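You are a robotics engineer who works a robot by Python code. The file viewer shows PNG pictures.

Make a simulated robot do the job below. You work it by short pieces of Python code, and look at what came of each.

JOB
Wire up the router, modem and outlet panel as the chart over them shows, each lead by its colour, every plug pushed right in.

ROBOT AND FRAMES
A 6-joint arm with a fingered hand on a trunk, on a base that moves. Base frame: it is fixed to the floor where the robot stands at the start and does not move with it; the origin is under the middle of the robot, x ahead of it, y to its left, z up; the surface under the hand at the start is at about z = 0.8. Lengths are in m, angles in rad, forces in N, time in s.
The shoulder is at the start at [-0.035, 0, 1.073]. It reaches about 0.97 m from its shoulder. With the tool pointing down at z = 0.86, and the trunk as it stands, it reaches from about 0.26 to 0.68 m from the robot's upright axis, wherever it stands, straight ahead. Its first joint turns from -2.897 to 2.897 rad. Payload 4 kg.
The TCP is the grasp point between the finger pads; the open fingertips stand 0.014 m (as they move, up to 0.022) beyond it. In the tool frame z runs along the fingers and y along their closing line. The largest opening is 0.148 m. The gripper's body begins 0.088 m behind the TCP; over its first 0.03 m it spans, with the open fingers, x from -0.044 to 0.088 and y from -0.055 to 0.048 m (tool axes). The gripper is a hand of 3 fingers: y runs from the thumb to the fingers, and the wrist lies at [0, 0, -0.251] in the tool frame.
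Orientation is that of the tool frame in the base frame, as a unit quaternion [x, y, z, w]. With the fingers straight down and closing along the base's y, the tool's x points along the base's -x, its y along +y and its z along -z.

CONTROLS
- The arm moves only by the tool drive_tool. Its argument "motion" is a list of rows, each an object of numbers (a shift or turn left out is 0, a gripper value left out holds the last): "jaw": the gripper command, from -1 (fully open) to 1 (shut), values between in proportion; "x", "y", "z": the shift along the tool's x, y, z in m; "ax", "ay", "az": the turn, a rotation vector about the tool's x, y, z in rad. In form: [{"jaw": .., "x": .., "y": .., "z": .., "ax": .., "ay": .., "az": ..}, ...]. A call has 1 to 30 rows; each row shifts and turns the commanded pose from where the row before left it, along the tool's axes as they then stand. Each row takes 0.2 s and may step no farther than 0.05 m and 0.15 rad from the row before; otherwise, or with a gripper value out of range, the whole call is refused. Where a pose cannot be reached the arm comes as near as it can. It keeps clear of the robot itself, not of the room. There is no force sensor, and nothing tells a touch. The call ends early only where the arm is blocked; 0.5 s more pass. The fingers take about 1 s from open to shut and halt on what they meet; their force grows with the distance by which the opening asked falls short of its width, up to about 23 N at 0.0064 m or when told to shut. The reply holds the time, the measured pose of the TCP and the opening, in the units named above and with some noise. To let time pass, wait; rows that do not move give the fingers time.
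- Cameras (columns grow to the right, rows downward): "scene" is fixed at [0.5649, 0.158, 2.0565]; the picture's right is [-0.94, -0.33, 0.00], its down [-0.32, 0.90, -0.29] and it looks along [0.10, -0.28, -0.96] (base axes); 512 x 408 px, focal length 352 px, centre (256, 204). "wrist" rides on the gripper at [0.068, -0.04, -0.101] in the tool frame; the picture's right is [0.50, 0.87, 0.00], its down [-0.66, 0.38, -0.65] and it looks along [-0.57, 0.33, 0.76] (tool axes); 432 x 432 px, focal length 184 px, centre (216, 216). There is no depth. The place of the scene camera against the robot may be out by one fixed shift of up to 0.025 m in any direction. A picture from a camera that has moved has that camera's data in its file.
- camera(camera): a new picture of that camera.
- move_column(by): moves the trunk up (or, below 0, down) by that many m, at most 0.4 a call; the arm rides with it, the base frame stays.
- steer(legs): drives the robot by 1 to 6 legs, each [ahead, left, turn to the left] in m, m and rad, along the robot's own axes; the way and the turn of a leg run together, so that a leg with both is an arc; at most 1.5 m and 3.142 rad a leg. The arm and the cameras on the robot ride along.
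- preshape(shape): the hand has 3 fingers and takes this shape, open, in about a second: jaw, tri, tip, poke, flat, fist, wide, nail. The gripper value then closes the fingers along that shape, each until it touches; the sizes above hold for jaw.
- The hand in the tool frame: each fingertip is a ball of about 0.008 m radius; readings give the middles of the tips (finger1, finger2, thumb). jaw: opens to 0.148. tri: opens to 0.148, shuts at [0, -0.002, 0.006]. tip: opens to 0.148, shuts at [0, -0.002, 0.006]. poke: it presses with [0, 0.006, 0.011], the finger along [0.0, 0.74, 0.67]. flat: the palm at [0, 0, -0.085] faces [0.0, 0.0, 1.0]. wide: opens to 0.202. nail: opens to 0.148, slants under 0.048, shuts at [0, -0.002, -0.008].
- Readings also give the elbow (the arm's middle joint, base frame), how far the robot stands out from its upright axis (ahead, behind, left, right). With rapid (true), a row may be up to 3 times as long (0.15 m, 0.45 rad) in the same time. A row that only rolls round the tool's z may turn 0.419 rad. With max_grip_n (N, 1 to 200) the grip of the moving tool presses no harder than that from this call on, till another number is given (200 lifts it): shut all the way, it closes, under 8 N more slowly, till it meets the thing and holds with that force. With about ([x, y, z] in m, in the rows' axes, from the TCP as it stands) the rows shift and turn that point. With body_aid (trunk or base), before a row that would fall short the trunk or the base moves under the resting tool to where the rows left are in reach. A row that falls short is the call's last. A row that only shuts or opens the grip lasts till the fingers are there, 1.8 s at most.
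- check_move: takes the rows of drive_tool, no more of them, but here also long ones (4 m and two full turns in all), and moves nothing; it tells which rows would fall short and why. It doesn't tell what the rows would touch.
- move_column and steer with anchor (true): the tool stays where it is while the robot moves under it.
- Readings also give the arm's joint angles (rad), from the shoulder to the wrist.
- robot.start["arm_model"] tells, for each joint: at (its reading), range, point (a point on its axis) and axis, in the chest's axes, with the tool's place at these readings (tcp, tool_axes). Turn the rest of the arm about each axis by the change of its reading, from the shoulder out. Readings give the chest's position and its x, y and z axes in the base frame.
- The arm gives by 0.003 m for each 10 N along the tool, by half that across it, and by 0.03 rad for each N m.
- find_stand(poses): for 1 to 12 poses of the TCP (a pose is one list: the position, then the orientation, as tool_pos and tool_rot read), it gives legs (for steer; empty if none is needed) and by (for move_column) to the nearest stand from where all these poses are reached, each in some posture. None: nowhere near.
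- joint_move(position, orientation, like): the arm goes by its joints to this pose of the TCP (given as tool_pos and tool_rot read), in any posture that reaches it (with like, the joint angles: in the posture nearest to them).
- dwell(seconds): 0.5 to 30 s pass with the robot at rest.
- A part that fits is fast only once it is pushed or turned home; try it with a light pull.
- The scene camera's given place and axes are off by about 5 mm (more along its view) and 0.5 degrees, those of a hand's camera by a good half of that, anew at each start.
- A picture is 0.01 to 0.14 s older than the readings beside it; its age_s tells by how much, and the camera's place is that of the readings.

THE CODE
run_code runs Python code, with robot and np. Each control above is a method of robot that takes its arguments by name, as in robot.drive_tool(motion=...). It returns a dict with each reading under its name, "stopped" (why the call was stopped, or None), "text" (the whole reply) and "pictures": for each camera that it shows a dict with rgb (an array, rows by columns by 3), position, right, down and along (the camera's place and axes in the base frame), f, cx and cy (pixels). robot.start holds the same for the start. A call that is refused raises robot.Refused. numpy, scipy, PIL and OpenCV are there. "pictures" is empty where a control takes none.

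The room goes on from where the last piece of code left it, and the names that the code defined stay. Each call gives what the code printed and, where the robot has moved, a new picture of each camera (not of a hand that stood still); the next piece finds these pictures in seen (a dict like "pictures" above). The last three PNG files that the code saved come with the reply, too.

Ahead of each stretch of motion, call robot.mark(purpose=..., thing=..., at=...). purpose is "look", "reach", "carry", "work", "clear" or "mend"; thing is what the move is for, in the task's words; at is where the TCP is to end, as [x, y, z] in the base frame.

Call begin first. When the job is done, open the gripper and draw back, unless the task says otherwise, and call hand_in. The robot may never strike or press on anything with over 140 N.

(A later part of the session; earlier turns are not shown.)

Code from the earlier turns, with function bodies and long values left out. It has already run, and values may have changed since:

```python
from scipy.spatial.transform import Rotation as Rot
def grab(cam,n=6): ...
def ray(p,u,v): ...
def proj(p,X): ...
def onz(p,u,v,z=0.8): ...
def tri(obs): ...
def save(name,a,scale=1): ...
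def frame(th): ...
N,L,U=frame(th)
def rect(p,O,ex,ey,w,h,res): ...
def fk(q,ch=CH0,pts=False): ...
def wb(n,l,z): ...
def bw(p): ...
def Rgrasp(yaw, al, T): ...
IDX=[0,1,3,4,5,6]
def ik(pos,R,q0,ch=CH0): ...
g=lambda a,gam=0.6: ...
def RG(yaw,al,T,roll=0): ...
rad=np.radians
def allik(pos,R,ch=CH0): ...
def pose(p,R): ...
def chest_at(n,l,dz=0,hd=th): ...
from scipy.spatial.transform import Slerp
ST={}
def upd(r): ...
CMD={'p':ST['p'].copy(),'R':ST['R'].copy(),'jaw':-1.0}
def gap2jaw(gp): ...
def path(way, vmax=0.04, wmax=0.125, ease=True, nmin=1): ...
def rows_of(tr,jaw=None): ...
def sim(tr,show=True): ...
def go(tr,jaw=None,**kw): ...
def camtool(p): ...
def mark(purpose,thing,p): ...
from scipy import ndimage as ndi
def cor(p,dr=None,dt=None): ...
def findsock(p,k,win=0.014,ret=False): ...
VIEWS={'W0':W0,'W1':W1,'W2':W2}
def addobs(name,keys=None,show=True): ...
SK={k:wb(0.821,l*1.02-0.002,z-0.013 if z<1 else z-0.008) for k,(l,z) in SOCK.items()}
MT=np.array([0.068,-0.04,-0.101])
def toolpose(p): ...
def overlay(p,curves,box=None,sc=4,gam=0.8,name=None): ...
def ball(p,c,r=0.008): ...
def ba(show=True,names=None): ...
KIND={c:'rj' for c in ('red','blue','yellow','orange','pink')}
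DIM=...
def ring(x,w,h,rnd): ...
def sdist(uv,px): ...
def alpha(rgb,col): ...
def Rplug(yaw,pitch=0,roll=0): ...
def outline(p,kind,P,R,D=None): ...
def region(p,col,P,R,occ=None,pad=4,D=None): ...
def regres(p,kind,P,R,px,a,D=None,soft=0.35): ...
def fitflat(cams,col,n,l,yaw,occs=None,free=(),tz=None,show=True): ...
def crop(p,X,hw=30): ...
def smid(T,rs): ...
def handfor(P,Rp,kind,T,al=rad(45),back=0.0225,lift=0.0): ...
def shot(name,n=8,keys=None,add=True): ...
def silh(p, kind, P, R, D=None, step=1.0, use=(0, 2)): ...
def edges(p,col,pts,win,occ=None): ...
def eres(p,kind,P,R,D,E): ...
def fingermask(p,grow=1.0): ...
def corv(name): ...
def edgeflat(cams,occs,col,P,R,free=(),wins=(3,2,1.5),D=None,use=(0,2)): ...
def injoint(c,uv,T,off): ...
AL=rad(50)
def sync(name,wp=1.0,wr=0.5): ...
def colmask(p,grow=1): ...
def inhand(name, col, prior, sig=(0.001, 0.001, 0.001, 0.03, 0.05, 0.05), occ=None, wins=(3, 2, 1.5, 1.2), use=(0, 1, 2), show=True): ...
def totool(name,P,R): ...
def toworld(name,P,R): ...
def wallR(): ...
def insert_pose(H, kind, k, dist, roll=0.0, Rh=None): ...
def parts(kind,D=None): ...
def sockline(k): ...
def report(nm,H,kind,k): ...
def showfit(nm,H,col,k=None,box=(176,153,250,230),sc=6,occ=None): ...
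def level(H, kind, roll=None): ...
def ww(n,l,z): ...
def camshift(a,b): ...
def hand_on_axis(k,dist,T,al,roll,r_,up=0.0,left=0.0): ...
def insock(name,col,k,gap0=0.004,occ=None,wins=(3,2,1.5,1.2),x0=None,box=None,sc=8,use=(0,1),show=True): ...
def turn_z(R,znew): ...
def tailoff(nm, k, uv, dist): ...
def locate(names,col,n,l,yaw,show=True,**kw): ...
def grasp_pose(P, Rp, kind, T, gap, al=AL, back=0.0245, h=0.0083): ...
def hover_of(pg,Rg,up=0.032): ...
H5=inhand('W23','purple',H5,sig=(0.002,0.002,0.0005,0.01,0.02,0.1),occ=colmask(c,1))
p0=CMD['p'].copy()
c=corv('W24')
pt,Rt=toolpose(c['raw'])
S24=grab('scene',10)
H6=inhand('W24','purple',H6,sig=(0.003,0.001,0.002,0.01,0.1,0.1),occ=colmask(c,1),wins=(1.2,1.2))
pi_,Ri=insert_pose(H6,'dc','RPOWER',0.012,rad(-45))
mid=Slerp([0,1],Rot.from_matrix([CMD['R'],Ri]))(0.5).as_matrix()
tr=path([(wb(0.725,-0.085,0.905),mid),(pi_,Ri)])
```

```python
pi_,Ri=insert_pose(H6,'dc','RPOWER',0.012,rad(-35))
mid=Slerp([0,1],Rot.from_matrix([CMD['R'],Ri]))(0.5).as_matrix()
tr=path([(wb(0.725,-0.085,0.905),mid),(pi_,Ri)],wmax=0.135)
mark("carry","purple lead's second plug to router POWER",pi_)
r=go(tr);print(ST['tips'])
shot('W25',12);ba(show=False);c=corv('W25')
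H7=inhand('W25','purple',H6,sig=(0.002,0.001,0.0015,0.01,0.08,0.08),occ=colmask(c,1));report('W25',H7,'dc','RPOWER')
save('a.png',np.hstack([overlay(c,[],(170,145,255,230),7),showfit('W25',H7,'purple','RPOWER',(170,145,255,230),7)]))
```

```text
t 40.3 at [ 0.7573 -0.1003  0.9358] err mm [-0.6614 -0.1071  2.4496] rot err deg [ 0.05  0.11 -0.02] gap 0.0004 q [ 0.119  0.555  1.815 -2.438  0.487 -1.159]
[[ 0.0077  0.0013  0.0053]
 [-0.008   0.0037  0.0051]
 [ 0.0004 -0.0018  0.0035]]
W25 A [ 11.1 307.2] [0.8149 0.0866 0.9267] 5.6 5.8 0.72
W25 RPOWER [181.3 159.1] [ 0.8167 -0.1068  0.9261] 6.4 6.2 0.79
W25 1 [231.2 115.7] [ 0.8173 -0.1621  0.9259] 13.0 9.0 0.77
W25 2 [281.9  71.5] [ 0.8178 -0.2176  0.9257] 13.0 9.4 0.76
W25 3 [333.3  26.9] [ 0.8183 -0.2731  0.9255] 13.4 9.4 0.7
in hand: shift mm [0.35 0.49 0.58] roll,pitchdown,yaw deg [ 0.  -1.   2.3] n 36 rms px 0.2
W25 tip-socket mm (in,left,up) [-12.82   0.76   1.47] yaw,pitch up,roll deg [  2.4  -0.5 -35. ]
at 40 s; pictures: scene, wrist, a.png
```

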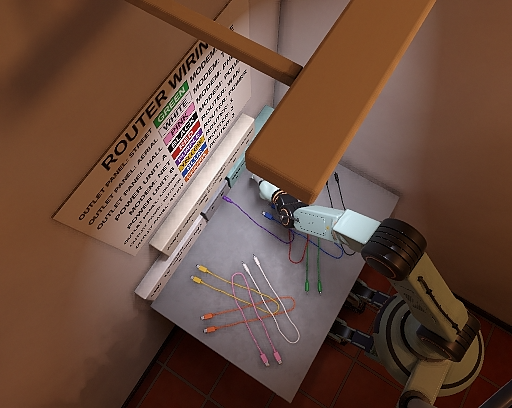

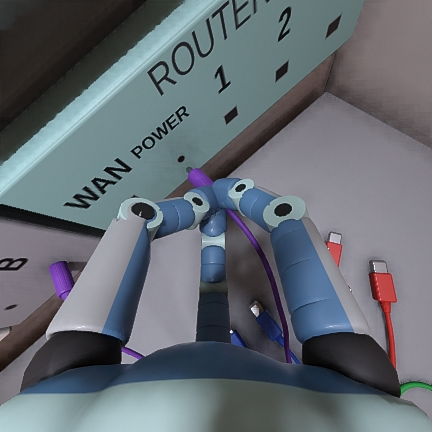

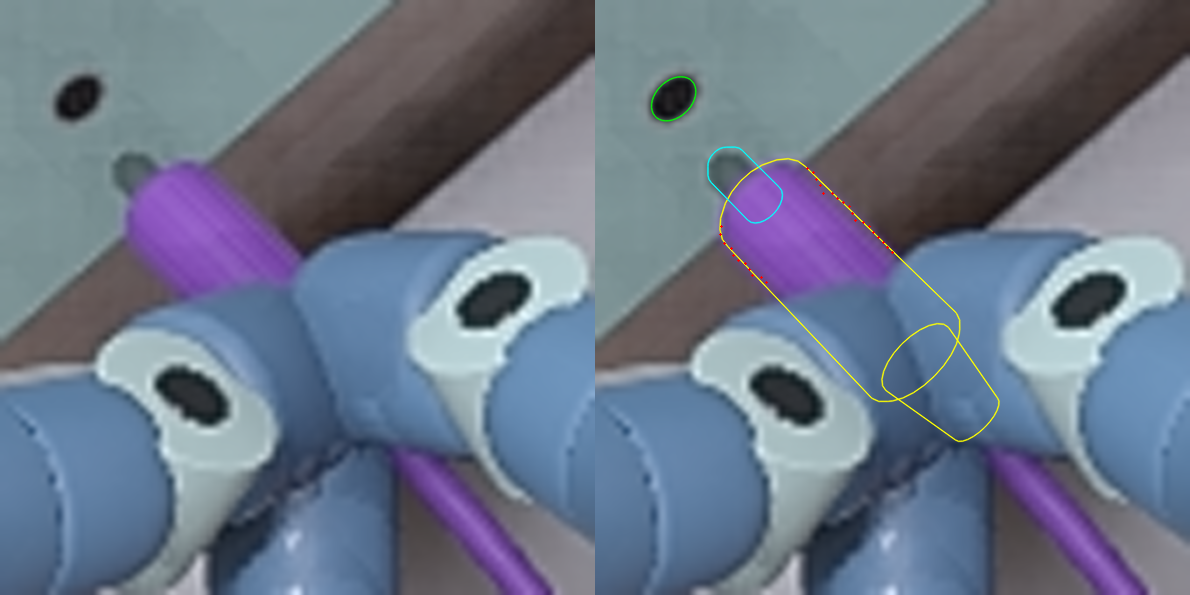

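```python
def colmask(p,grow=1):
    a=ndi.gaussian_filter(p['rgb'],(0.6,0.6,0));R_,G_,B_=a[...,0],a[...,1],a[...,2]
    M=((B_-R_)>14)&((G_-R_)>4)&((B_-G_)>9)
    M=ndi.binary_opening(M,iterations=1)
    return ndi.binary_dilation(M,iterations=grow)
for sig in ((0.004,0.002,0.004,0.01,0.3,0.2),(0.002,0.001,0.0015,0.01,0.12,0.1)):
    H7=inhand('W25','purple',H6,sig=sig,occ=colmask(c,1));report('W25',H7,'dc','RPOWER')
    P,R=toworld('W25',*H7);pt,Rt=toolpose(c['raw']);print('tips in plug frame',((pt+ST['tips']@Rt.T-P)@R*1000).round(1).tolist())
save('a.png',np.hstack([overlay(c,[],(175,152,230,207),11),showfit('W25',H7,'purple','RPOWER',(175,152,230,207),11)]))
```

```text
in hand: shift mm [ 1.49  0.93 -0.54] roll,pitchdown,yaw deg [-0.  -0.2  4.2] n 57 rms px 0.21
W25 tip-socket mm (in,left,up) [-11.72   1.04  -0.57] yaw,pitch up,roll deg [  3.6  -2.2 -34.9]
tips in plug frame [[-37.4, -7.7, 7.1], [-37.2, 8.1, 5.4], [-35.8, -0.6, 10.6]]
in hand: shift mm [0.69 0.46 0.26] roll,pitchdown,yaw deg [-0.  -0.2  4. ] n 57 rms px 0.22
W25 tip-socket mm (in,left,up) [-12.52   1.06   0.42] yaw,pitch up,roll deg [  3.5  -2.1 -34.9]
tips in plug frame [[-36.5, -7.4, 6.3], [-36.4, 8.4, 4.6], [-34.9, -0.2, 9.8]]
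at 40 s; pictures: a.png
```

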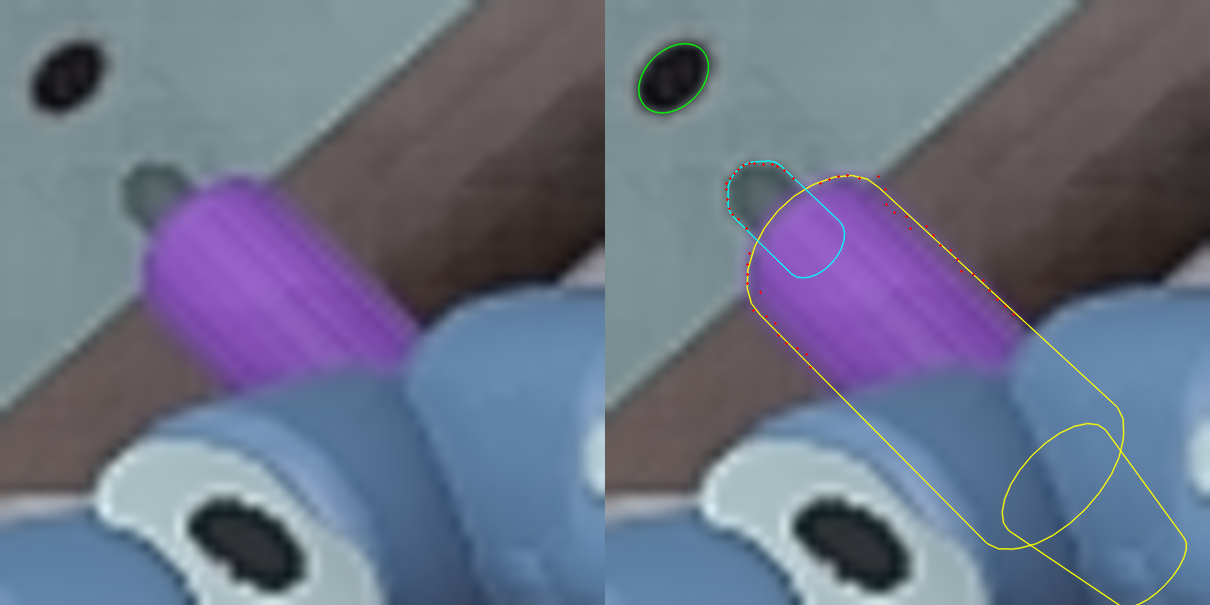

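```python
H7=inhand('W25','purple',H6,sig=(0.003,0.0015,0.0025,0.01,0.15,0.12),occ=colmask(c,1));report('W25',H7,'dc','RPOWER')
sync('W25',1.0)
Ri=level(H7,'dc');pi_,_=insert_pose(H7,'dc','RPOWER',0.0,Rh=Ri)
pi_=pi_+ww(0,-0.3,0)
mark("work","purple lead's second plug into router POWER",pi_+ww(9,0,0))
r=go([(pi_+ww(-5,0,0),Ri),(pi_+ww(-1.5,0,0),Ri),(pi_+ww(1.5,0,0),Ri)]);print(ST['tips'])
shot('W26',12,keys=['1','2','3','A']);ba(show=False);c=corv('W26');camshift('W25','W26')
H8=inhand('W26','purple',H7,sig=(0.001,0.001,0.001,0.01,0.05,0.05),occ=colmask(c,1),use=(0,));report('W26',H8,'dc','RPOWER')
save('a.png',np.hstack([overlay(c,[],(175,152,230,207),11),showfit('W26',H8,'purple','RPOWER',(175,152,230,207),11)]))
```

```text
in hand: shift mm [ 1.04  0.67 -0.08] roll,pitchdown,yaw deg [-0.  -0.2  4.1] n 57 rms px 0.22
W25 tip-socket mm (in,left,up) [-12.17   1.05  -0.02] yaw,pitch up,roll deg [  3.5  -2.2 -34.9]
sync mm [-0.8173 -1.359   1.5832] deg [0.04 0.05 0.  ]
t 41.2 at [ 0.7702 -0.0989  0.933 ] err mm [-0.5223  0.8992 -0.1487] rot err deg [-0.31  0.07 -0.06] gap 0.0004 q [ 0.089  0.599  1.761 -2.323  0.545 -1.208]
[[ 0.0067  0.0015  0.0043]
 [-0.008   0.0037  0.0051]
 [ 0.0004 -0.0018  0.0035]]
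W26 1 [237.2 121.8] [ 0.8176 -0.1622  0.9249] 13.2 9.2 0.76
W26 2 [286.2  75.3] [ 0.8181 -0.2185  0.9248] 13.2 9.4 0.75
W26 3 [334.8  28.9] [ 0.8187 -0.2748  0.9249] 13.4 9.6 0.68
W26 A [ 12.5 336. ] [0.8152 0.0919 0.9248] 6.4 6.2 0.68
hand moved mm [13.07  1.66 -2.65] told [12.8   0.19 -0.2 ]
in hand: shift mm [0.17 0.42 0.32] roll,pitchdown,yaw deg [-0.   0.1 -1.4] n 39 rms px 0.21
W26 tip-socket mm (in,left,up) [ 1.04 -0.33 -0.52] yaw,pitch up,roll deg [ -1.3   0.6 -35.2]
at 41 s; pictures: scene, wrist, a.png
```

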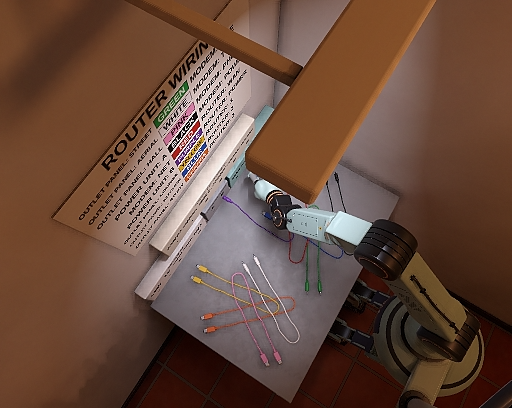

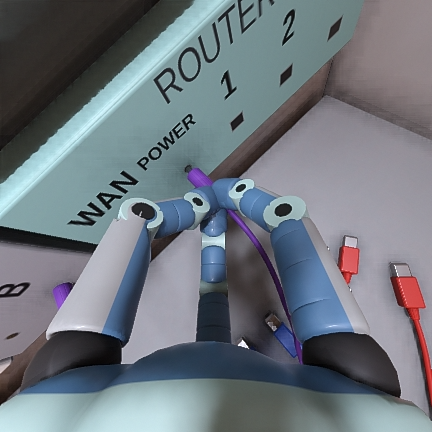

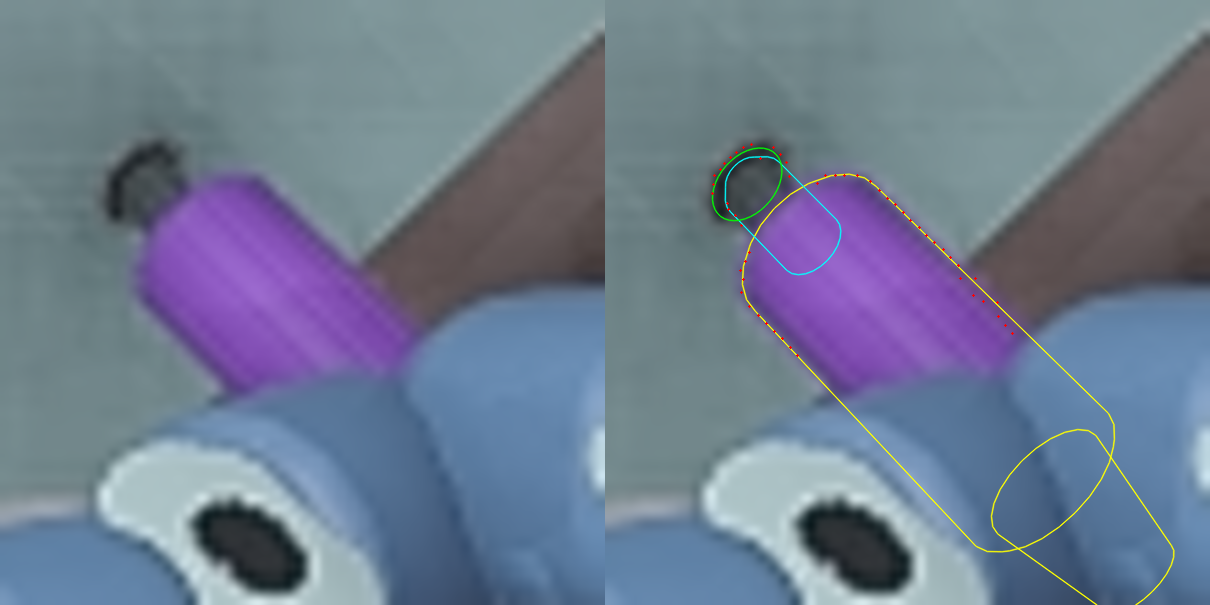

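```python
p0=CMD['p'].copy()
r=go([(p0+ww(2,0.1,0.1),Ri),(p0+ww(4,0.1,0.2),Ri)]);print(ST['tips'])
shot('W27',12,keys=['1','2','3','A']);ba(show=False);c=corv('W27');camshift('W26','W27')
H9=inhand('W27','purple',H8,sig=(0.001,0.001,0.001,0.01,0.05,0.05),occ=colmask(c,1),use=(0,));report('W27',H9,'dc','RPOWER')
save('a.png',np.hstack([overlay(c,[],(175,152,230,207),11),showfit('W27',H9,'purple','RPOWER',(175,152,230,207),11)]))
```

```text
t 42.0 at [ 0.7732 -0.0991  0.9327] err mm [-1.5158  0.6276 -0.6487] rot err deg [-0.19  0.17 -0.12] gap 0.0003 q [ 0.089  0.604  1.749 -2.309  0.538 -1.222]
[[ 0.0067  0.0015  0.0043]
 [-0.008   0.0037  0.0051]
 [ 0.0004 -0.0018  0.0035]]
W27 1 [238.9 123.3] [ 0.8176 -0.161   0.9251] 13.0 9.2 0.75
W27 2 [288.1  76.2] [ 0.8181 -0.217   0.925 ] 13.2 9.4 0.74
W27 3 [337.1  29.3] [ 0.8187 -0.273   0.925 ] 13.2 9.6 0.67
W27 A [ 13.7 339.2] [0.8151 0.0916 0.9252] 6.2 6.0 0.68
hand moved mm [ 2.5  -0.24  0.19] told [4.  0.1 0.2]
in hand: shift mm [-0.07 -0.    0.01] roll,pitchdown,yaw deg [ 0.  -0.3  0.4] n 39 rms px 0.17
W27 tip-socket mm (in,left,up) [ 3.45 -0.37 -0.33] yaw,pitch up,roll deg [ -0.9   0.4 -35.1]
at 42 s; pictures: scene, wrist, a.png
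```

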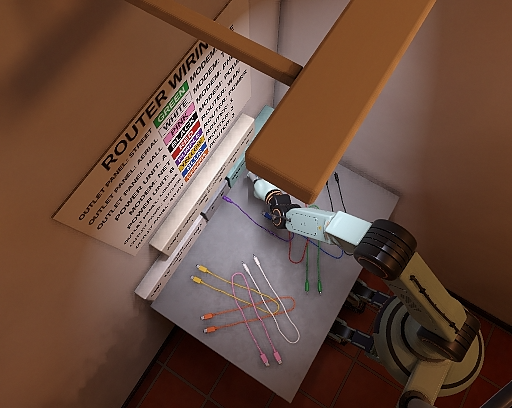

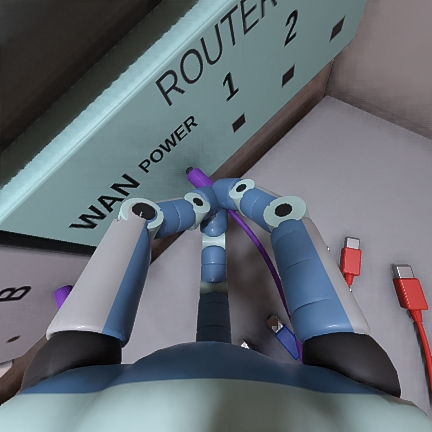

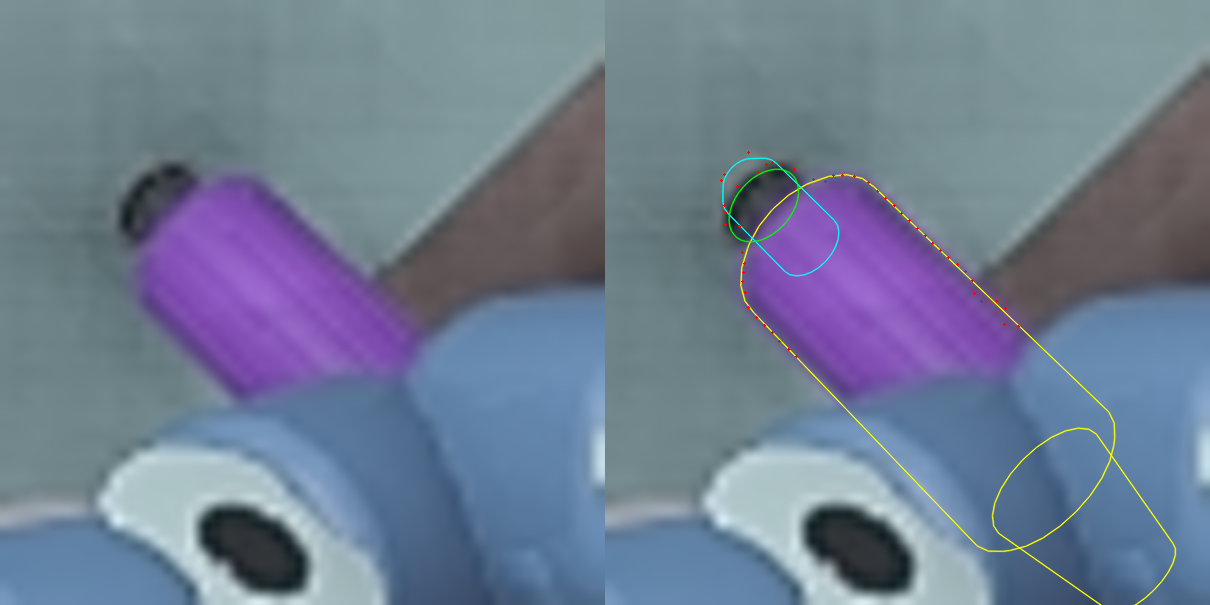

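```python
p0=CMD['p'].copy()
r=go([(p0+ww(3.5,-0.4,-0.8),Ri),(p0+ww(7,-0.6,-1.3),Ri),(p0+ww(10,-0.6,-1.4),Ri)]);print(ST['tips'],ST['ch'][0])
shot('W28',12,keys=['1','2','3','A']);ba(show=False);c=corv('W28');camshift('W27','W28');W_=wallR()
H10=inhand('W28','purple',H9,sig=(0.002,0.001,0.001,0.01,0.05,0.05),occ=colmask(c,1),use=(0,));report('W28',H10,'dc','RPOWER')
save('a.png',np.hstack([overlay(c,[],(175,152,240,217),9),overlay(c,outline(c,'dc',SK['RPOWER'],W_)+[(sockline('RPOWER'),(0,255,0))],(175,152,240,217),9)]))
```

```text
t 42.9 at [ 0.7747 -0.0976  0.9313] err mm [-10.0123   2.6017  -0.6487] rot err deg [-0.1   0.61 -0.29] gap 0.0002 q [ 0.086  0.616  1.723 -2.272  0.527 -1.257]
[[ 0.0073  0.003   0.0052]
 [-0.0062  0.0053  0.0046]
 [ 0.0002 -0.0001  0.0025]] [0.0483 0.0484 1.0778]
W28 1 [241.6 122.8] [ 0.8176 -0.1614  0.9238] 13.0 9.2 0.75
W28 2 [291.8  74.4] [ 0.8182 -0.2177  0.9236] 13.4 9.4 0.73
W28 3 [341.7  26.3] [ 0.8187 -0.274   0.9235] 13.4 9.6 0.65
W28 A [ 11.7 344.9] [0.8151 0.0921 0.9244] 5.8 6.0 0.67
hand moved mm [ 3.72  0.4  -1.91] told [10.  -0.6 -1.4]
in hand: shift mm [-1.31 -0.73 -0.42] roll,pitchdown,yaw deg [ 0.  -0.7  0.3] n 40 rms px 0.2
W28 tip-socket mm (in,left,up) [ 5.78 -0.63 -2.24] yaw,pitch up,roll deg [ -0.5   0.4 -35. ]
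at 43 s; pictures: scene, wrist, a.png
```

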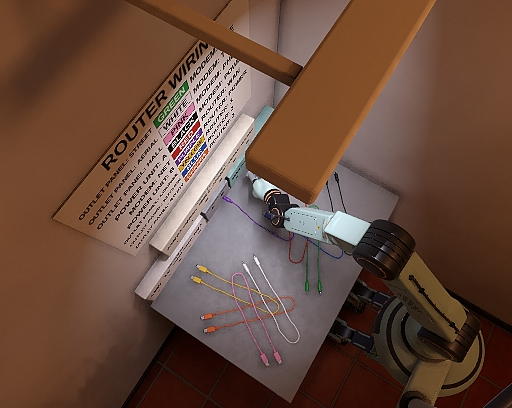

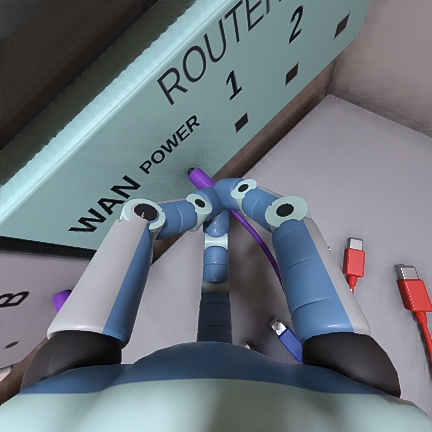

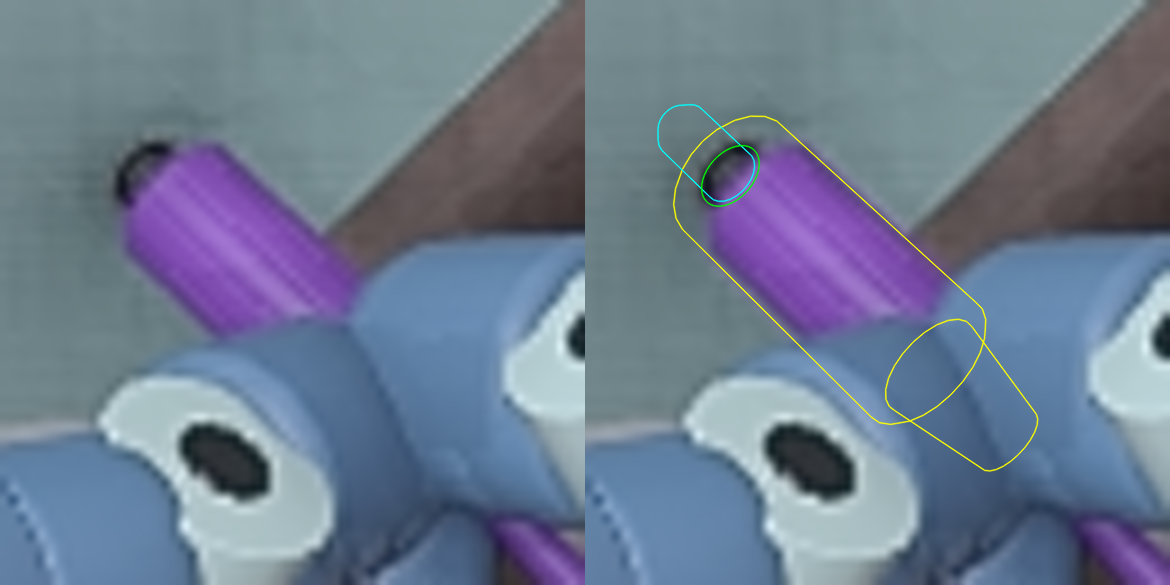

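```python
p0=CMD['p'].copy()
r=go([(p0+ww(0,0,1.2),Ri),(p0+ww(0,0,2.2),Ri),(p0+ww(0,0,3.0),Ri)]);print(ST['tips'],ST['ch'][0])
shot('W29',12,keys=['1','2','3','A']);ba(show=False);c=corv('W29');camshift('W28','W29');W_=wallR()
H11=inhand('W29','purple',H10,sig=(0.002,0.001,0.001,0.01,0.05,0.05),occ=colmask(c,1),use=(0,));report('W29',H11,'dc','RPOWER')
save('a.png',np.hstack([overlay(c,[],(175,152,240,217),9),overlay(c,outline(c,'dc',SK['RPOWER'],W_)+[(sockline('RPOWER'),(0,255,0))],(175,152,240,217),9)]))
```

```text
t 43.9 at [ 0.7801 -0.097   0.9341] err mm [-4.6146  3.2224 -0.8487] rot err deg [-0.06  0.75 -0.22] gap 0.0003 q [ 0.087  0.614  1.714 -2.262  0.517 -1.272]
[[ 0.0073  0.003   0.0052]
 [-0.0062  0.0053  0.0046]
 [ 0.0002 -0.0001  0.0025]] [0.0487 0.0495 1.0779]
W29 1 [246.  127.5] [ 0.8176 -0.1628  0.923 ] 13.2 9.4 0.74
W29 2 [296.   79.6] [ 0.8181 -0.2193  0.923 ] 13.4 9.6 0.72
W29 3 [345.7  32. ] [ 0.8186 -0.2758  0.9231] 13.6 9.6 0.64
W29 A [ 17.4 346.6] [0.8151 0.0929 0.9226] 6.6 6.8 0.63
hand moved mm [3.64 0.35 2.94] told [0. 0. 3.]
in hand: shift mm [-0.93 -0.09 -0.35] roll,pitchdown,yaw deg [0.  0.2 0.6] n 39 rms px 0.12
W29 tip-socket mm (in,left,up) [ 8.53 -0.16  0.21] yaw,pitch up,roll deg [  0.1   0.  -35. ]
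at 44 s; pictures: scene, wrist, a.png
```

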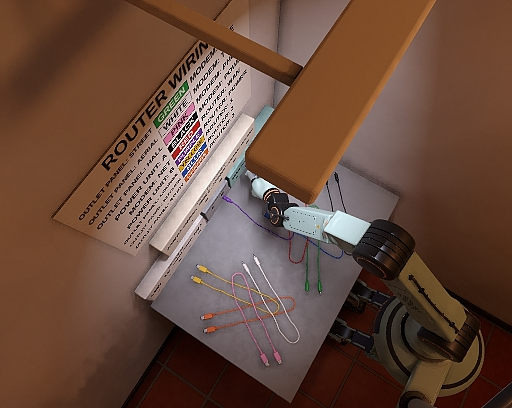

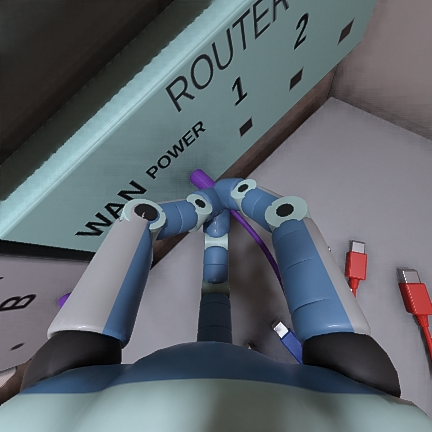

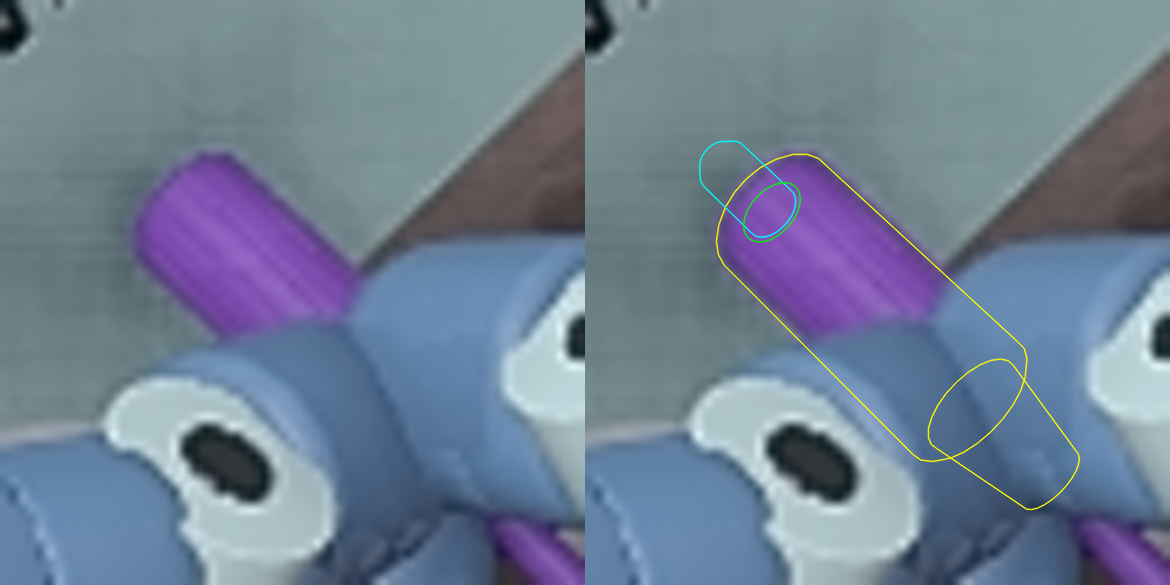

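```python
def pull_release(thing,unload=5.0,pull=3.5,gap=0.030,away=(-30,0,22),lat=(0,0)):
    p0,R0=CMD['p'].copy(),CMD['R'].copy();a=p0+ww(-unload-pull,*lat)
    mark("work","light pull on "+thing,a)
    go([(p0+ww(-unload,*lat),R0),(a,R0)])
    mark("clear",thing,a+ww(*away))
    go([(a+ww(-1,0,0),R0),(a+ww(*away)*0.45,R0),(a+ww(*away),R0)],jaw=gap2jaw(gap))
def verify(nm,col,k,hw=32,sc=8):
    c=corv(nm);W_=wallR();box=crop(c,SK[k]-W_[:,0]*0.016,hw)
    return np.hstack([overlay(c,[],box,sc),overlay(c,outline(c,KIND[col],SK[k],W_)[:2],box,sc)])
pull_release("purple lead's plug in router POWER",lat=(0.8,0),away=(-30,10,22))
shot('W30',10,keys=['1','2','3','A','WAN']);ba();save('a.png',verify('W30','purple','RPOWER'))
def topview(p,z=0.812,res=0.0008):
    return rect(p,wb(0.85,0.48,z),-L,-N,0.85,0.6,res)
S30=grab('scene',8);save('b.png',topview(S30,0.82))
```

```text
t 44.9 at [ 0.7782 -0.0975  0.9351] err mm [1.9655 1.9599 0.1513] rot err deg [-0.24  0.07  0.07] gap 0.0002 q [ 0.089  0.607  1.731 -2.302  0.529 -1.234]
t 46.7 at [ 0.7487 -0.0896  0.9555] err mm [ 2.5489  0.1593 -1.4487] rot err deg [-0.24  0.07  0.07] gap 0.0303 q [ 0.075  0.51   1.854 -2.307  0.553 -1.215]
W30 1 [233.5 123.5] [ 0.8175 -0.1625  0.9238] 13.4 9.2 0.76
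W30 2 [274.2  84.7] [ 0.818  -0.2186  0.9238] 13.2 9.4 0.76
W30 3 [314.8  46.2] [ 0.8186 -0.2748  0.9238] 13.2 9.4 0.71
dr deg [ 0.0907  0.0232 -0.0191] [0.0583 0.0356 0.0641] dt mm [ 1.0606 -0.024   4.0421] [0.2958 0.3465 0.5859] 
wall deg 0.5439082772077736 0.08086843615233769 n,z,z,dn [0.8159 0.9244 1.0643 0.0002] [0.3509 0.5615 0.8613 0.9676] cost 32.11321787428403 93
L {'STREET': 0.244, 'AERIAL': 0.1689, 'HALL': 0.0935, 'STUDY': 0.0184, 'LOUNGE': -0.0569, 'KITCHEN': -0.132, 'LINE': 0.3931, 'TV': 0.3362, 'PHONE': 0.2811, 'MPOWER': 0.2251, 'NET': 0.1691, 'A': 0.0836, 'B': 0.0279, 'WAN': -0.0573, 'RPOWER': -0.1135, '1': -0.1696, '2': -0.2257, '3': -0.2818}
W25 5 [-0.5  0.  -1.3  0.2  1.5 -0.7]
W26 4 [-0.4 -0.2  0.1  0.   0.1  0.8]
W27 4 [ 0.1  0.4 -0.1  0.7 -0.1  0.2]
W28 4 [ 0.7  0.7 -1.1  0.3 -0.5 -0. ]
W29 4 [ 0.1 -0.3  0.6 -0.8 -0.3  0.1]
W30 3 [ 0.1 -0.1 -0.1 -0.5  0.2 -0.2]
at 47 s; pictures: scene, wrist, a.png, b.png
```

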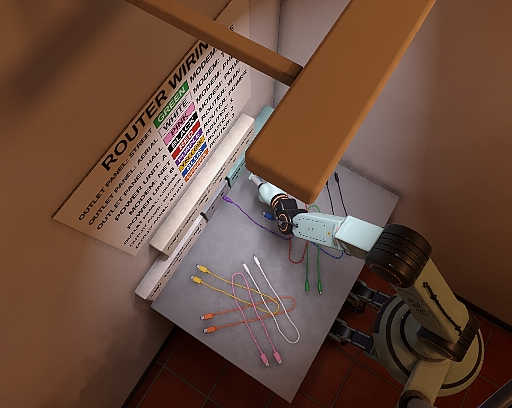

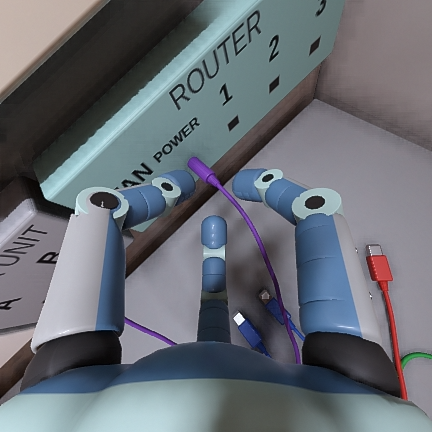

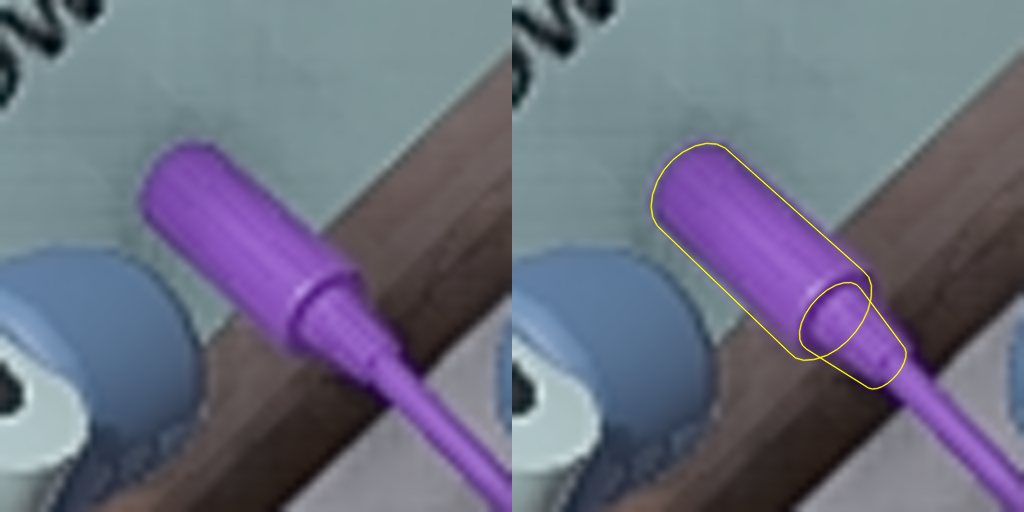

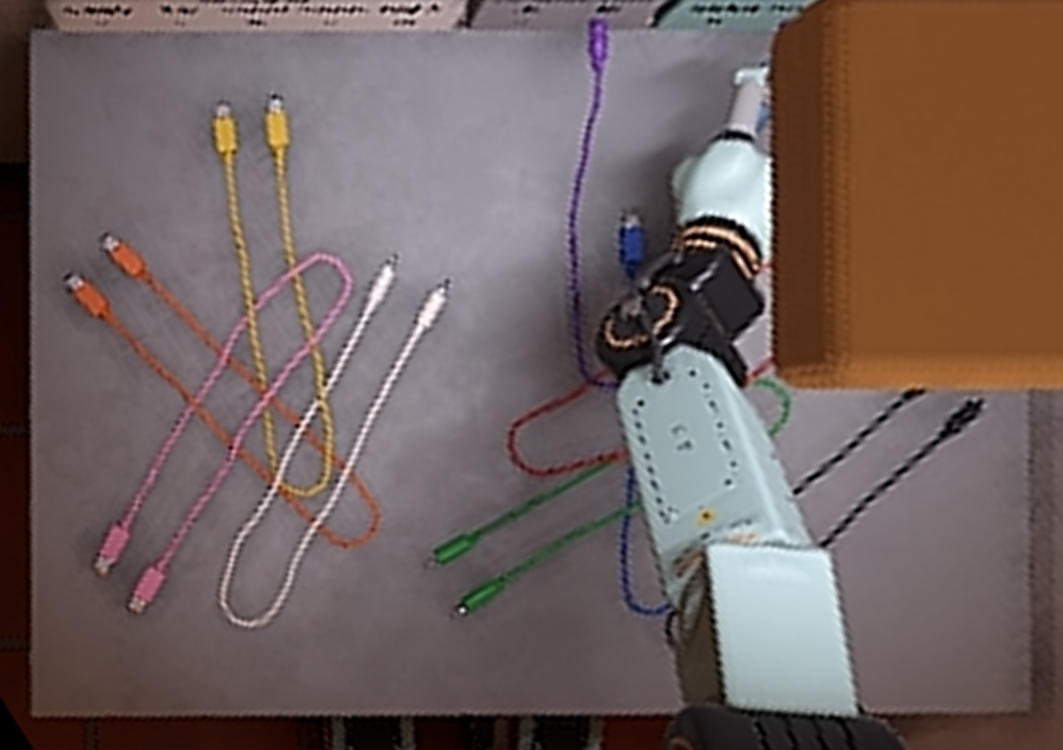

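```python
DIM['rj'].update(Lb=0.026,w=0.015,h=0.0125,Lt=0.0135,tw=0.0118,th=0.008,r0=0.0094,r1=0.006,Lr=0.0098,ch=0.0008)
cs=[corv(v) for v in ('W2','W3','W4','W6','W20','W21','W24')];os=[colmask(c,2) for c in cs]
P,R,D=edgeflat(cs,os,'red',wb(0.6815,-0.178,0.806),Rplug(rad(-56)),('z','Lb','w','h','Lt','tw','th','r0','r1'),use=(0,1,2));RF=(P,R)
ims=[overlay(c,outline(c,'rj',P,R,D),crop(c,P-R[:,0]*0.008,40),5) for c in (cs[5],cs[3])]
cs=[corv(v) for v in ('W2','W20','W24','W25','W26','W30')];os=[colmask(c,2) for c in cs]
P,R,D=edgeflat(cs,os,'red',wb(0.632,-0.1875,0.806),Rplug(rad(-41)),('z','Lb','w','h','Lt','tw','th','r0','r1'),use=(0,1,2));RN=(P,R)
ims+=[overlay(c,outline(c,'rj',P,R,D),crop(c,P-R[:,0]*0.008,40),5) for c in (cs[4],)]
save('a.png',np.hstack(ims))
```

```text
red front [ 0.6829 -0.1786  0.8064] yaw -55.8 table 0.8002 {'Lb': 26.5, 'w': 14.8, 'h': 12.3, 'Lt': 12.6, 'tw': 12.3, 'th': 8.0, 'r0': 7.7, 'r1': 5.3} rms px 0.33 [71, 148, 87, 127, 98, 111, 108]
red front [ 0.6341 -0.1896  0.8055] yaw -39.9 table 0.7994 {'Lb': 27.1, 'w': 15.3, 'h': 12.3, 'Lt': 11.2, 'tw': 10.4, 'th': 10.7, 'r0': 8.8, 'r1': 5.8} rms px 0.26 [92, 152, 101, 134, 146, 125]
at 47 s; pictures: a.png
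```

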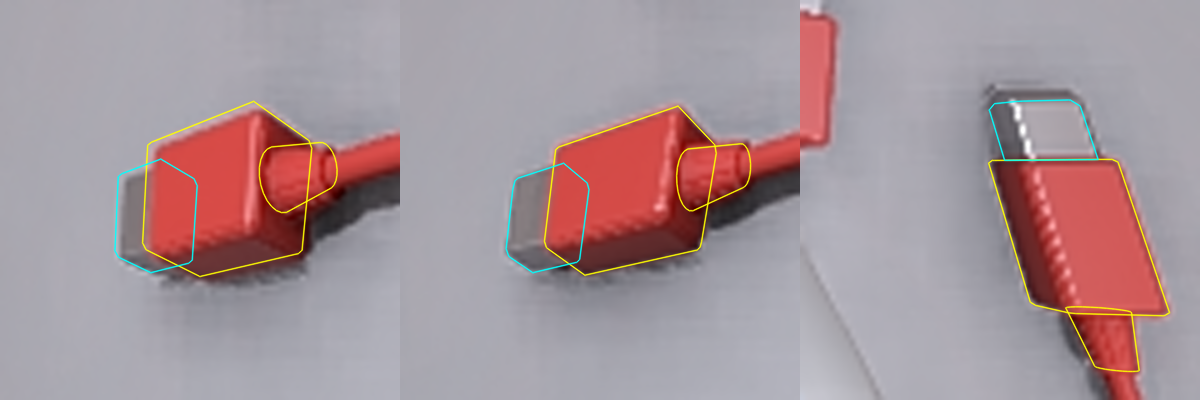

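```python
DIM['rj'].update(Lb=0.0267,w=0.015,h=0.0123,Lt=0.0135,tw=0.012,th=0.008,r0=0.0088,r1=0.0058,ch=0.0012)
def nominal_H(kind,T,al=AL,back=0.0235):
    Rh=RG(0,al,T);Rp=Rplug(0);S=smid(T,0.0135)
    return S+Rh.T@(N*back-U*0.003),Rh.T@Rp
def options(P,R,kind,k,Ts=('thumb','f1'),roll=0):
    for T in Ts:
        pg,Rg=grasp_pose(P,R,kind,T,0.03);pi_,Ri=insert_pose(nominal_H(kind,T),kind,k,0.0,roll)
        print(T,'grasp',[q[IDX].round(2).tolist() for q in allik(pg,Rg,ST['ch'])],k,[q[IDX].round(2).tolist() for q in allik(pi_,Ri,ST['ch'])])
print(ST['q'][IDX])
options(*RN,'rj','NET');options(*RF,'rj','WAN');options(wb(0.674,-0.062,0.806),Rplug(0),'rj','2')
```

```text
[ 0.075  0.51   1.854 -2.307  0.553 -1.215]
thumb grasp [[0.27, 0.63, 2.09, -2.61, 0.63, -0.11]] NET [[-0.22, 0.55, 1.71, -2.22, 0.23, -0.8], [-0.22, 0.55, 1.71, 0.92, -0.23, 2.34]]
f1 grasp [[0.27, 0.63, 2.09, -2.61, 0.63, -2.21], [0.27, 0.63, 2.09, 0.53, -0.63, 0.93]] NET [[-0.22, 0.55, 1.71, 0.93, -0.23, 0.24], [-0.22, 0.55, 1.71, -2.22, 0.23, -2.9]]
thumb grasp [[0.12, 0.73, 1.8, -1.86, 0.63, -0.56], [0.12, 0.73, 1.8, 1.28, -0.63, 2.58]] WAN [[0.22, 0.55, 1.7, -0.95, -0.24, -2.32], [0.22, 0.55, 1.7, 2.2, 0.24, 0.82]]
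f1 grasp [[0.12, 0.73, 1.8, -1.86, 0.63, -2.65], [0.12, 0.73, 1.8, 1.28, -0.63, 0.49]] WAN [[0.22, 0.55, 1.7, 2.2, 0.24, -1.28], [0.22, 0.55, 1.7, -0.95, -0.24, 1.86]]
thumb grasp [[0.29, 0.63, 2.11, -0.41, -0.67, -2.96], [0.29, 0.63, 2.11, 2.73, 0.67, 0.18]] 2 [[0.5, 0.69, 1.44, -1.63, -0.44, -1.78], [0.5, 0.69, 1.44, 1.51, 0.44, 1.36]]
f1 grasp [[0.29, 0.63, 2.11, 2.73, 0.67, -1.91], [0.29, 0.63, 2.11, -0.41, -0.67, 1.23]] 2 [[0.5, 0.69, 1.44, 1.51, 0.44, -0.73], [0.5, 0.69, 1.44, -1.63, -0.44, 2.41]]
at 47 s; pictures: none, as the robot has not moved
```

```python
def hover_of(pg,Rg,up=0.034):
    cam=Rg@MT;cam[2]=0;return pg+U*up+cam/np.linalg.norm(cam)*up*0.6
def ok(o,lim=2.84):
    good=np.abs(o[:,3]).max()<lim and np.abs(o[:,5]).max()<2.98 and o[:,6].max()<0.5 and np.abs(np.diff(np.vstack([ST['q'][IDX],o[:,:6]]),axis=0)).max()<0.6
    if not good: print('NOT OK');print(o.round(2))
    return good
def mix(Ra,Rb,t): return Slerp([0,1],Rot.from_matrix([Ra,Rb]))(t).as_matrix()
sync('W30',1.0)
GAP={'rj':0.034,'dc':0.030,'co':0.030}
pg,Rg=grasp_pose(*RN,'rj','thumb',GAP['rj'],back=0.0255);ph=hover_of(pg,Rg)
tr=path([(wb(0.68,-0.125,0.945),mix(CMD['R'],Rg,0.55)),(ph+U*0.03,Rg),(ph,Rg)])
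o=sim(tr,False)
if ok(o):
    mark("reach","red lead's plug",pg);go(tr,jaw=gap2jaw(GAP['rj']))
    shot('W31');sync('W31',0.8);c=corv('W31')
    P,R,D=edgeflat([c],[colmask(c,2)],'red',*RN,('Lb','w','r0','r1'),use=(0,1))
    PL=(P,R);save('a.png',np.hstack([overlay(c,[],crop(c,P-R[:,0]*0.008,36),8),overlay(c,outline(c,'rj',P,R,D),crop(c,P-R[:,0]*0.008,36),8)]))
```

```text
sync mm [ 1.6756 -0.2515 -1.0414] deg [-0.21  0.1   0.06]
t 49.0 at [ 0.5967 -0.1794  0.8568] err mm [-0.6471  0.65    1.2537] rot err deg [-0.2   0.04 -0.17] gap 0.0344 q [ 0.291  0.52   2.178 -2.628  0.6   -0.122]
W31 1 [ 40.6 206.7] [ 0.8175 -0.1615  0.9251] 13.2 9.2 0.9
W31 2 [ 32.7 158.3] [ 0.818  -0.2175  0.9252] 13.2 9.4 0.9
W31 3 [ 24.  104.7] [ 0.8185 -0.2736  0.9252] 13.4 9.4 0.8
sync mm [-1.0163 -0.0662  1.5559] deg [-0.11 -0.04 -0.19]
red front [ 0.6343 -0.189   0.8062] yaw -40.8 table 0.8 {'Lb': 26.9, 'w': 15.2, 'r0': 8.3, 'r1': 6.3} rms px 0.17 [84]
at 49 s; pictures: scene, wrist, a.png
```

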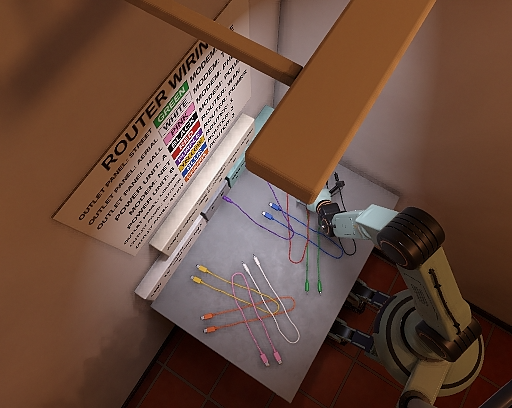

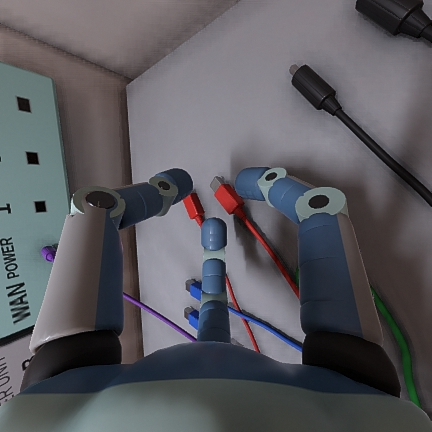

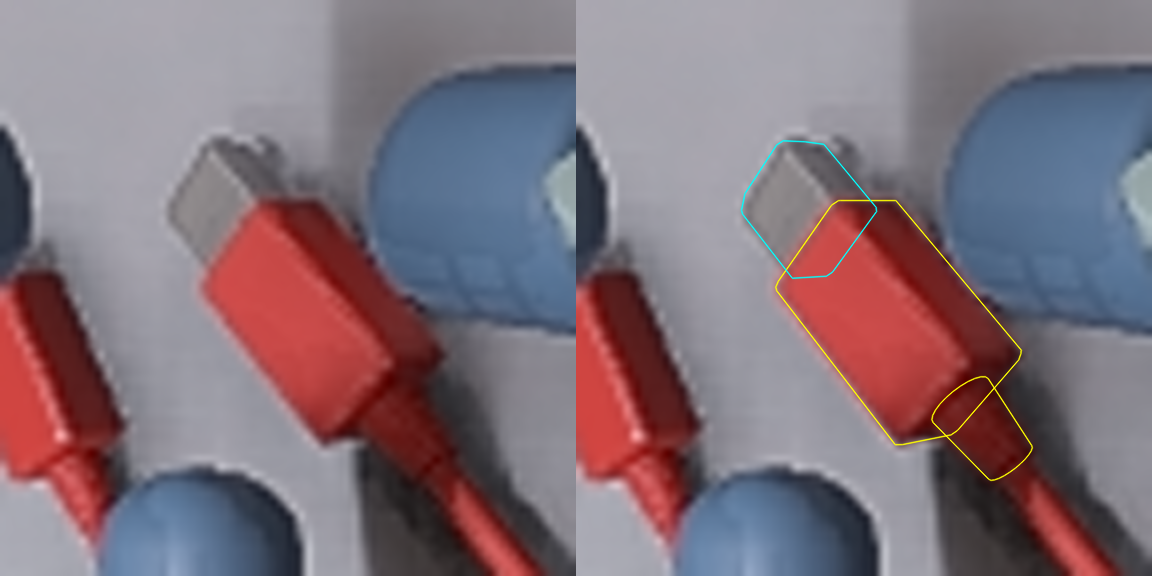

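```python
def grasp(PL,col,T,back=0.0248,h=0.0083,sink=0.0035,al=AL,jaw=1.0):
    kind=KIND[col];pg,Rg=grasp_pose(*PL,kind,T,GAP[kind],al=al,back=back,h=h)
    d=CMD['p']-pg;d[2]=0
    mark("reach",col+" lead's plug",pg)
    tr=[(pg+d*0.35+U*0.023,Rg),(pg+U*0.010,Rg),(pg+U*0.002,Rg),(pg,Rg),(pg-U*sink,Rg),(pg-U*sink,Rg)]
    go(tr,jaw=[None]*4+[jaw]*2);print(ST['tips'])
def tipsin(nm,H):
    print('tips in plug frame',((VIEWS[nm]['tips']-H[0])@H[1]*1000).round(1).tolist())
def pair(nm,H,col,k=None,box=(178,152,256,230),sc=7,occ=None):
    return np.hstack([overlay(VIEWS[nm],[],box,sc),showfit(nm,H,col,k,box,sc,occ)])
grasp(PL,'red','thumb')
shot('W32');c=corv('W32')
H5=inhand('W32','red',totool('W32',PL[0]+PL[1][:,0]*0.001,PL[1]),sig=(0.002,0.002,0.0007,0.03,0.015,0.1),occ=colmask(c,1),wins=(4,3,2,1.5,1.2));tipsin('W32',H5)
save('a.png',pair('W32',H5,'red'))
```

```text
t 50.6 at [ 0.6164 -0.1732  0.8185] err mm [-1.7787  1.9533  0.4537] rot err deg [-0.01 -0.08  0.22] gap 0.0118 q [ 0.257  0.642  2.087 -2.59   0.635 -0.12 ]
[[ 0.0132  0.006   0.0061]
 [-0.0161  0.0074  0.006 ]
 [-0.0005 -0.0127  0.0057]]
W32 WAN [  9.7 311.4] [ 0.8164 -0.0499  0.9248] 13.2 9.4 0.88
in hand: shift mm [0.56 1.15 0.28] roll,pitchdown,yaw deg [ 0.3  0.5 -2.6] n 89 rms px 0.25
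tips in plug frame [[-22.0, -15.0, 3.1], [-24.4, 14.2, 1.9], [-11.1, -0.7, 17.7]]
at 51 s; pictures: scene, wrist, a.png
```

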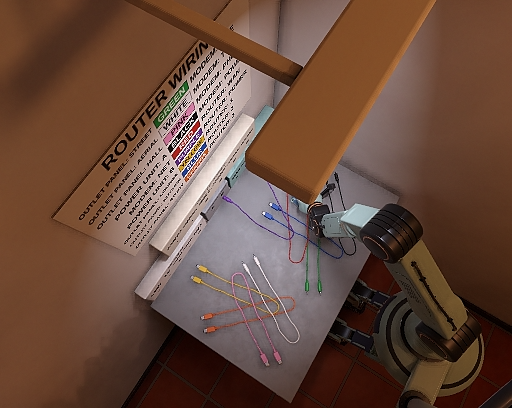

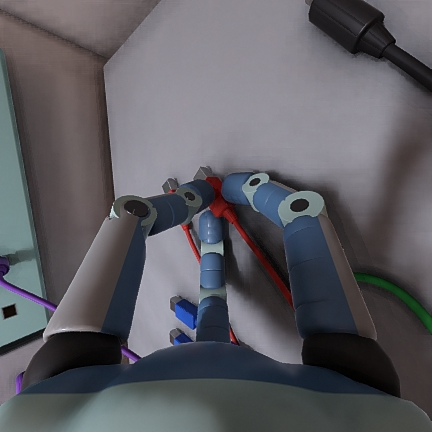

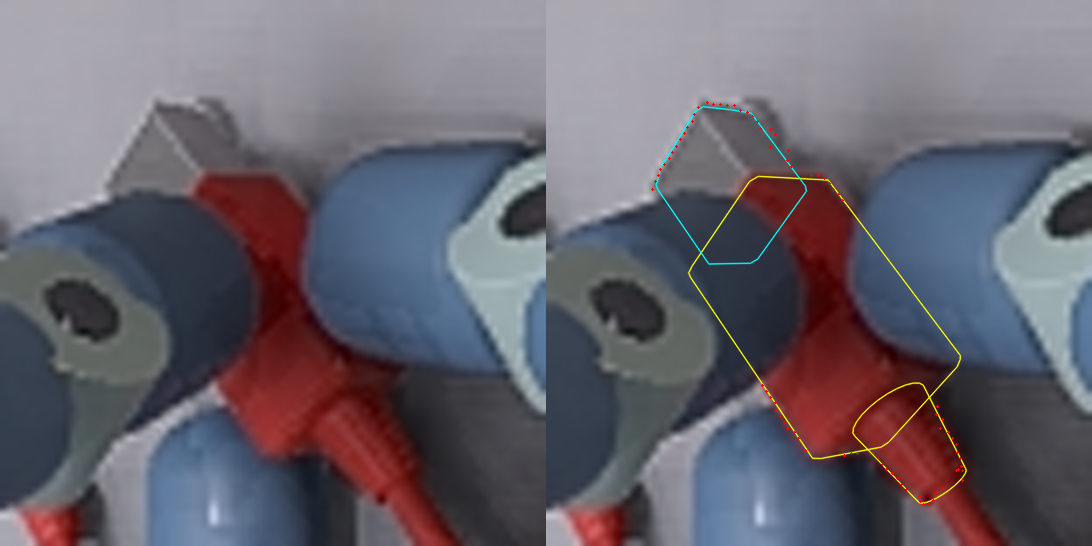

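```python
sync('W32',0.5)
pi_,Ri=insert_pose(H5,'rj','NET',0.012,0)
p0,R0=CMD['p'].copy(),CMD['R'].copy()
tr=[(p0+U*0.006,R0)]+path([(p0+wb(0,0.005,0.06),R0),(wb(0.655,-0.08,0.955),mix(R0,Ri,0.25)),(wb(0.70,0.09,0.965),mix(R0,Ri,0.72)),(pi_+ww(-20,-8,6),mix(R0,Ri,0.97)),(pi_,Ri)],vmax=0.038)
o=sim(tr,False)
if ok(o):
    mark("carry","red lead's plug to modem NET",pi_);go(tr);print(ST['tips'])
    shot('W33',12);ba(show=False);c=corv('W33')
    H7=inhand('W33','red',H5,sig=(0.001,0.001,0.001,0.05,0.1,0.06),occ=colmask(c,1),wins=(4,3,2,1.5,1.2));tipsin('W33',H7);report('W33',H7,'rj','NET')
    save('a.png',pair('W33',H7,'red','NET',(168,142,256,230)))
```

```text
sync mm [-0.8818  0.0456 -0.0578] deg [-0.02 -0.06  0.24]
t 54.4 at [0.7681 0.175  0.9354] err mm [ 2.8702  0.4001 -0.5104] rot err deg [-0.06 -0.05 -0.03] gap 0.0088 q [-0.206  0.522  1.765 -2.506  0.234 -0.559]
[[ 0.0115  0.0055  0.0056]
 [-0.0141  0.0059  0.0038]
 [ 0.0001 -0.0019  0.0032]]
W33 MPOWER [172.3 205.3] [0.8137 0.231  0.9195] 8.2 7.2 0.21
W33 NET [192.3 163.6] [0.8143 0.1779 0.9246] 13.8 9.6 0.85
W33 A [262.5  42.8] [0.8151 0.0926 0.9245] 6.6 6.4 0.75
in hand: shift mm [-1.41  0.02 -0.71] roll,pitchdown,yaw deg [0.  4.6 1.1] n 80 rms px 0.26
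tips in plug frame [[-21.3, -13.3, 4.4], [-23.8, 12.3, 4.9], [-19.4, -1.7, 11.8]]
W33 tip-socket mm (in,left,up) [-13.44  -0.73  -2.4 ] yaw,pitch up,roll deg [ 1.2 -4.6  0.2]
at 54 s; pictures: scene, wrist, a.png
```

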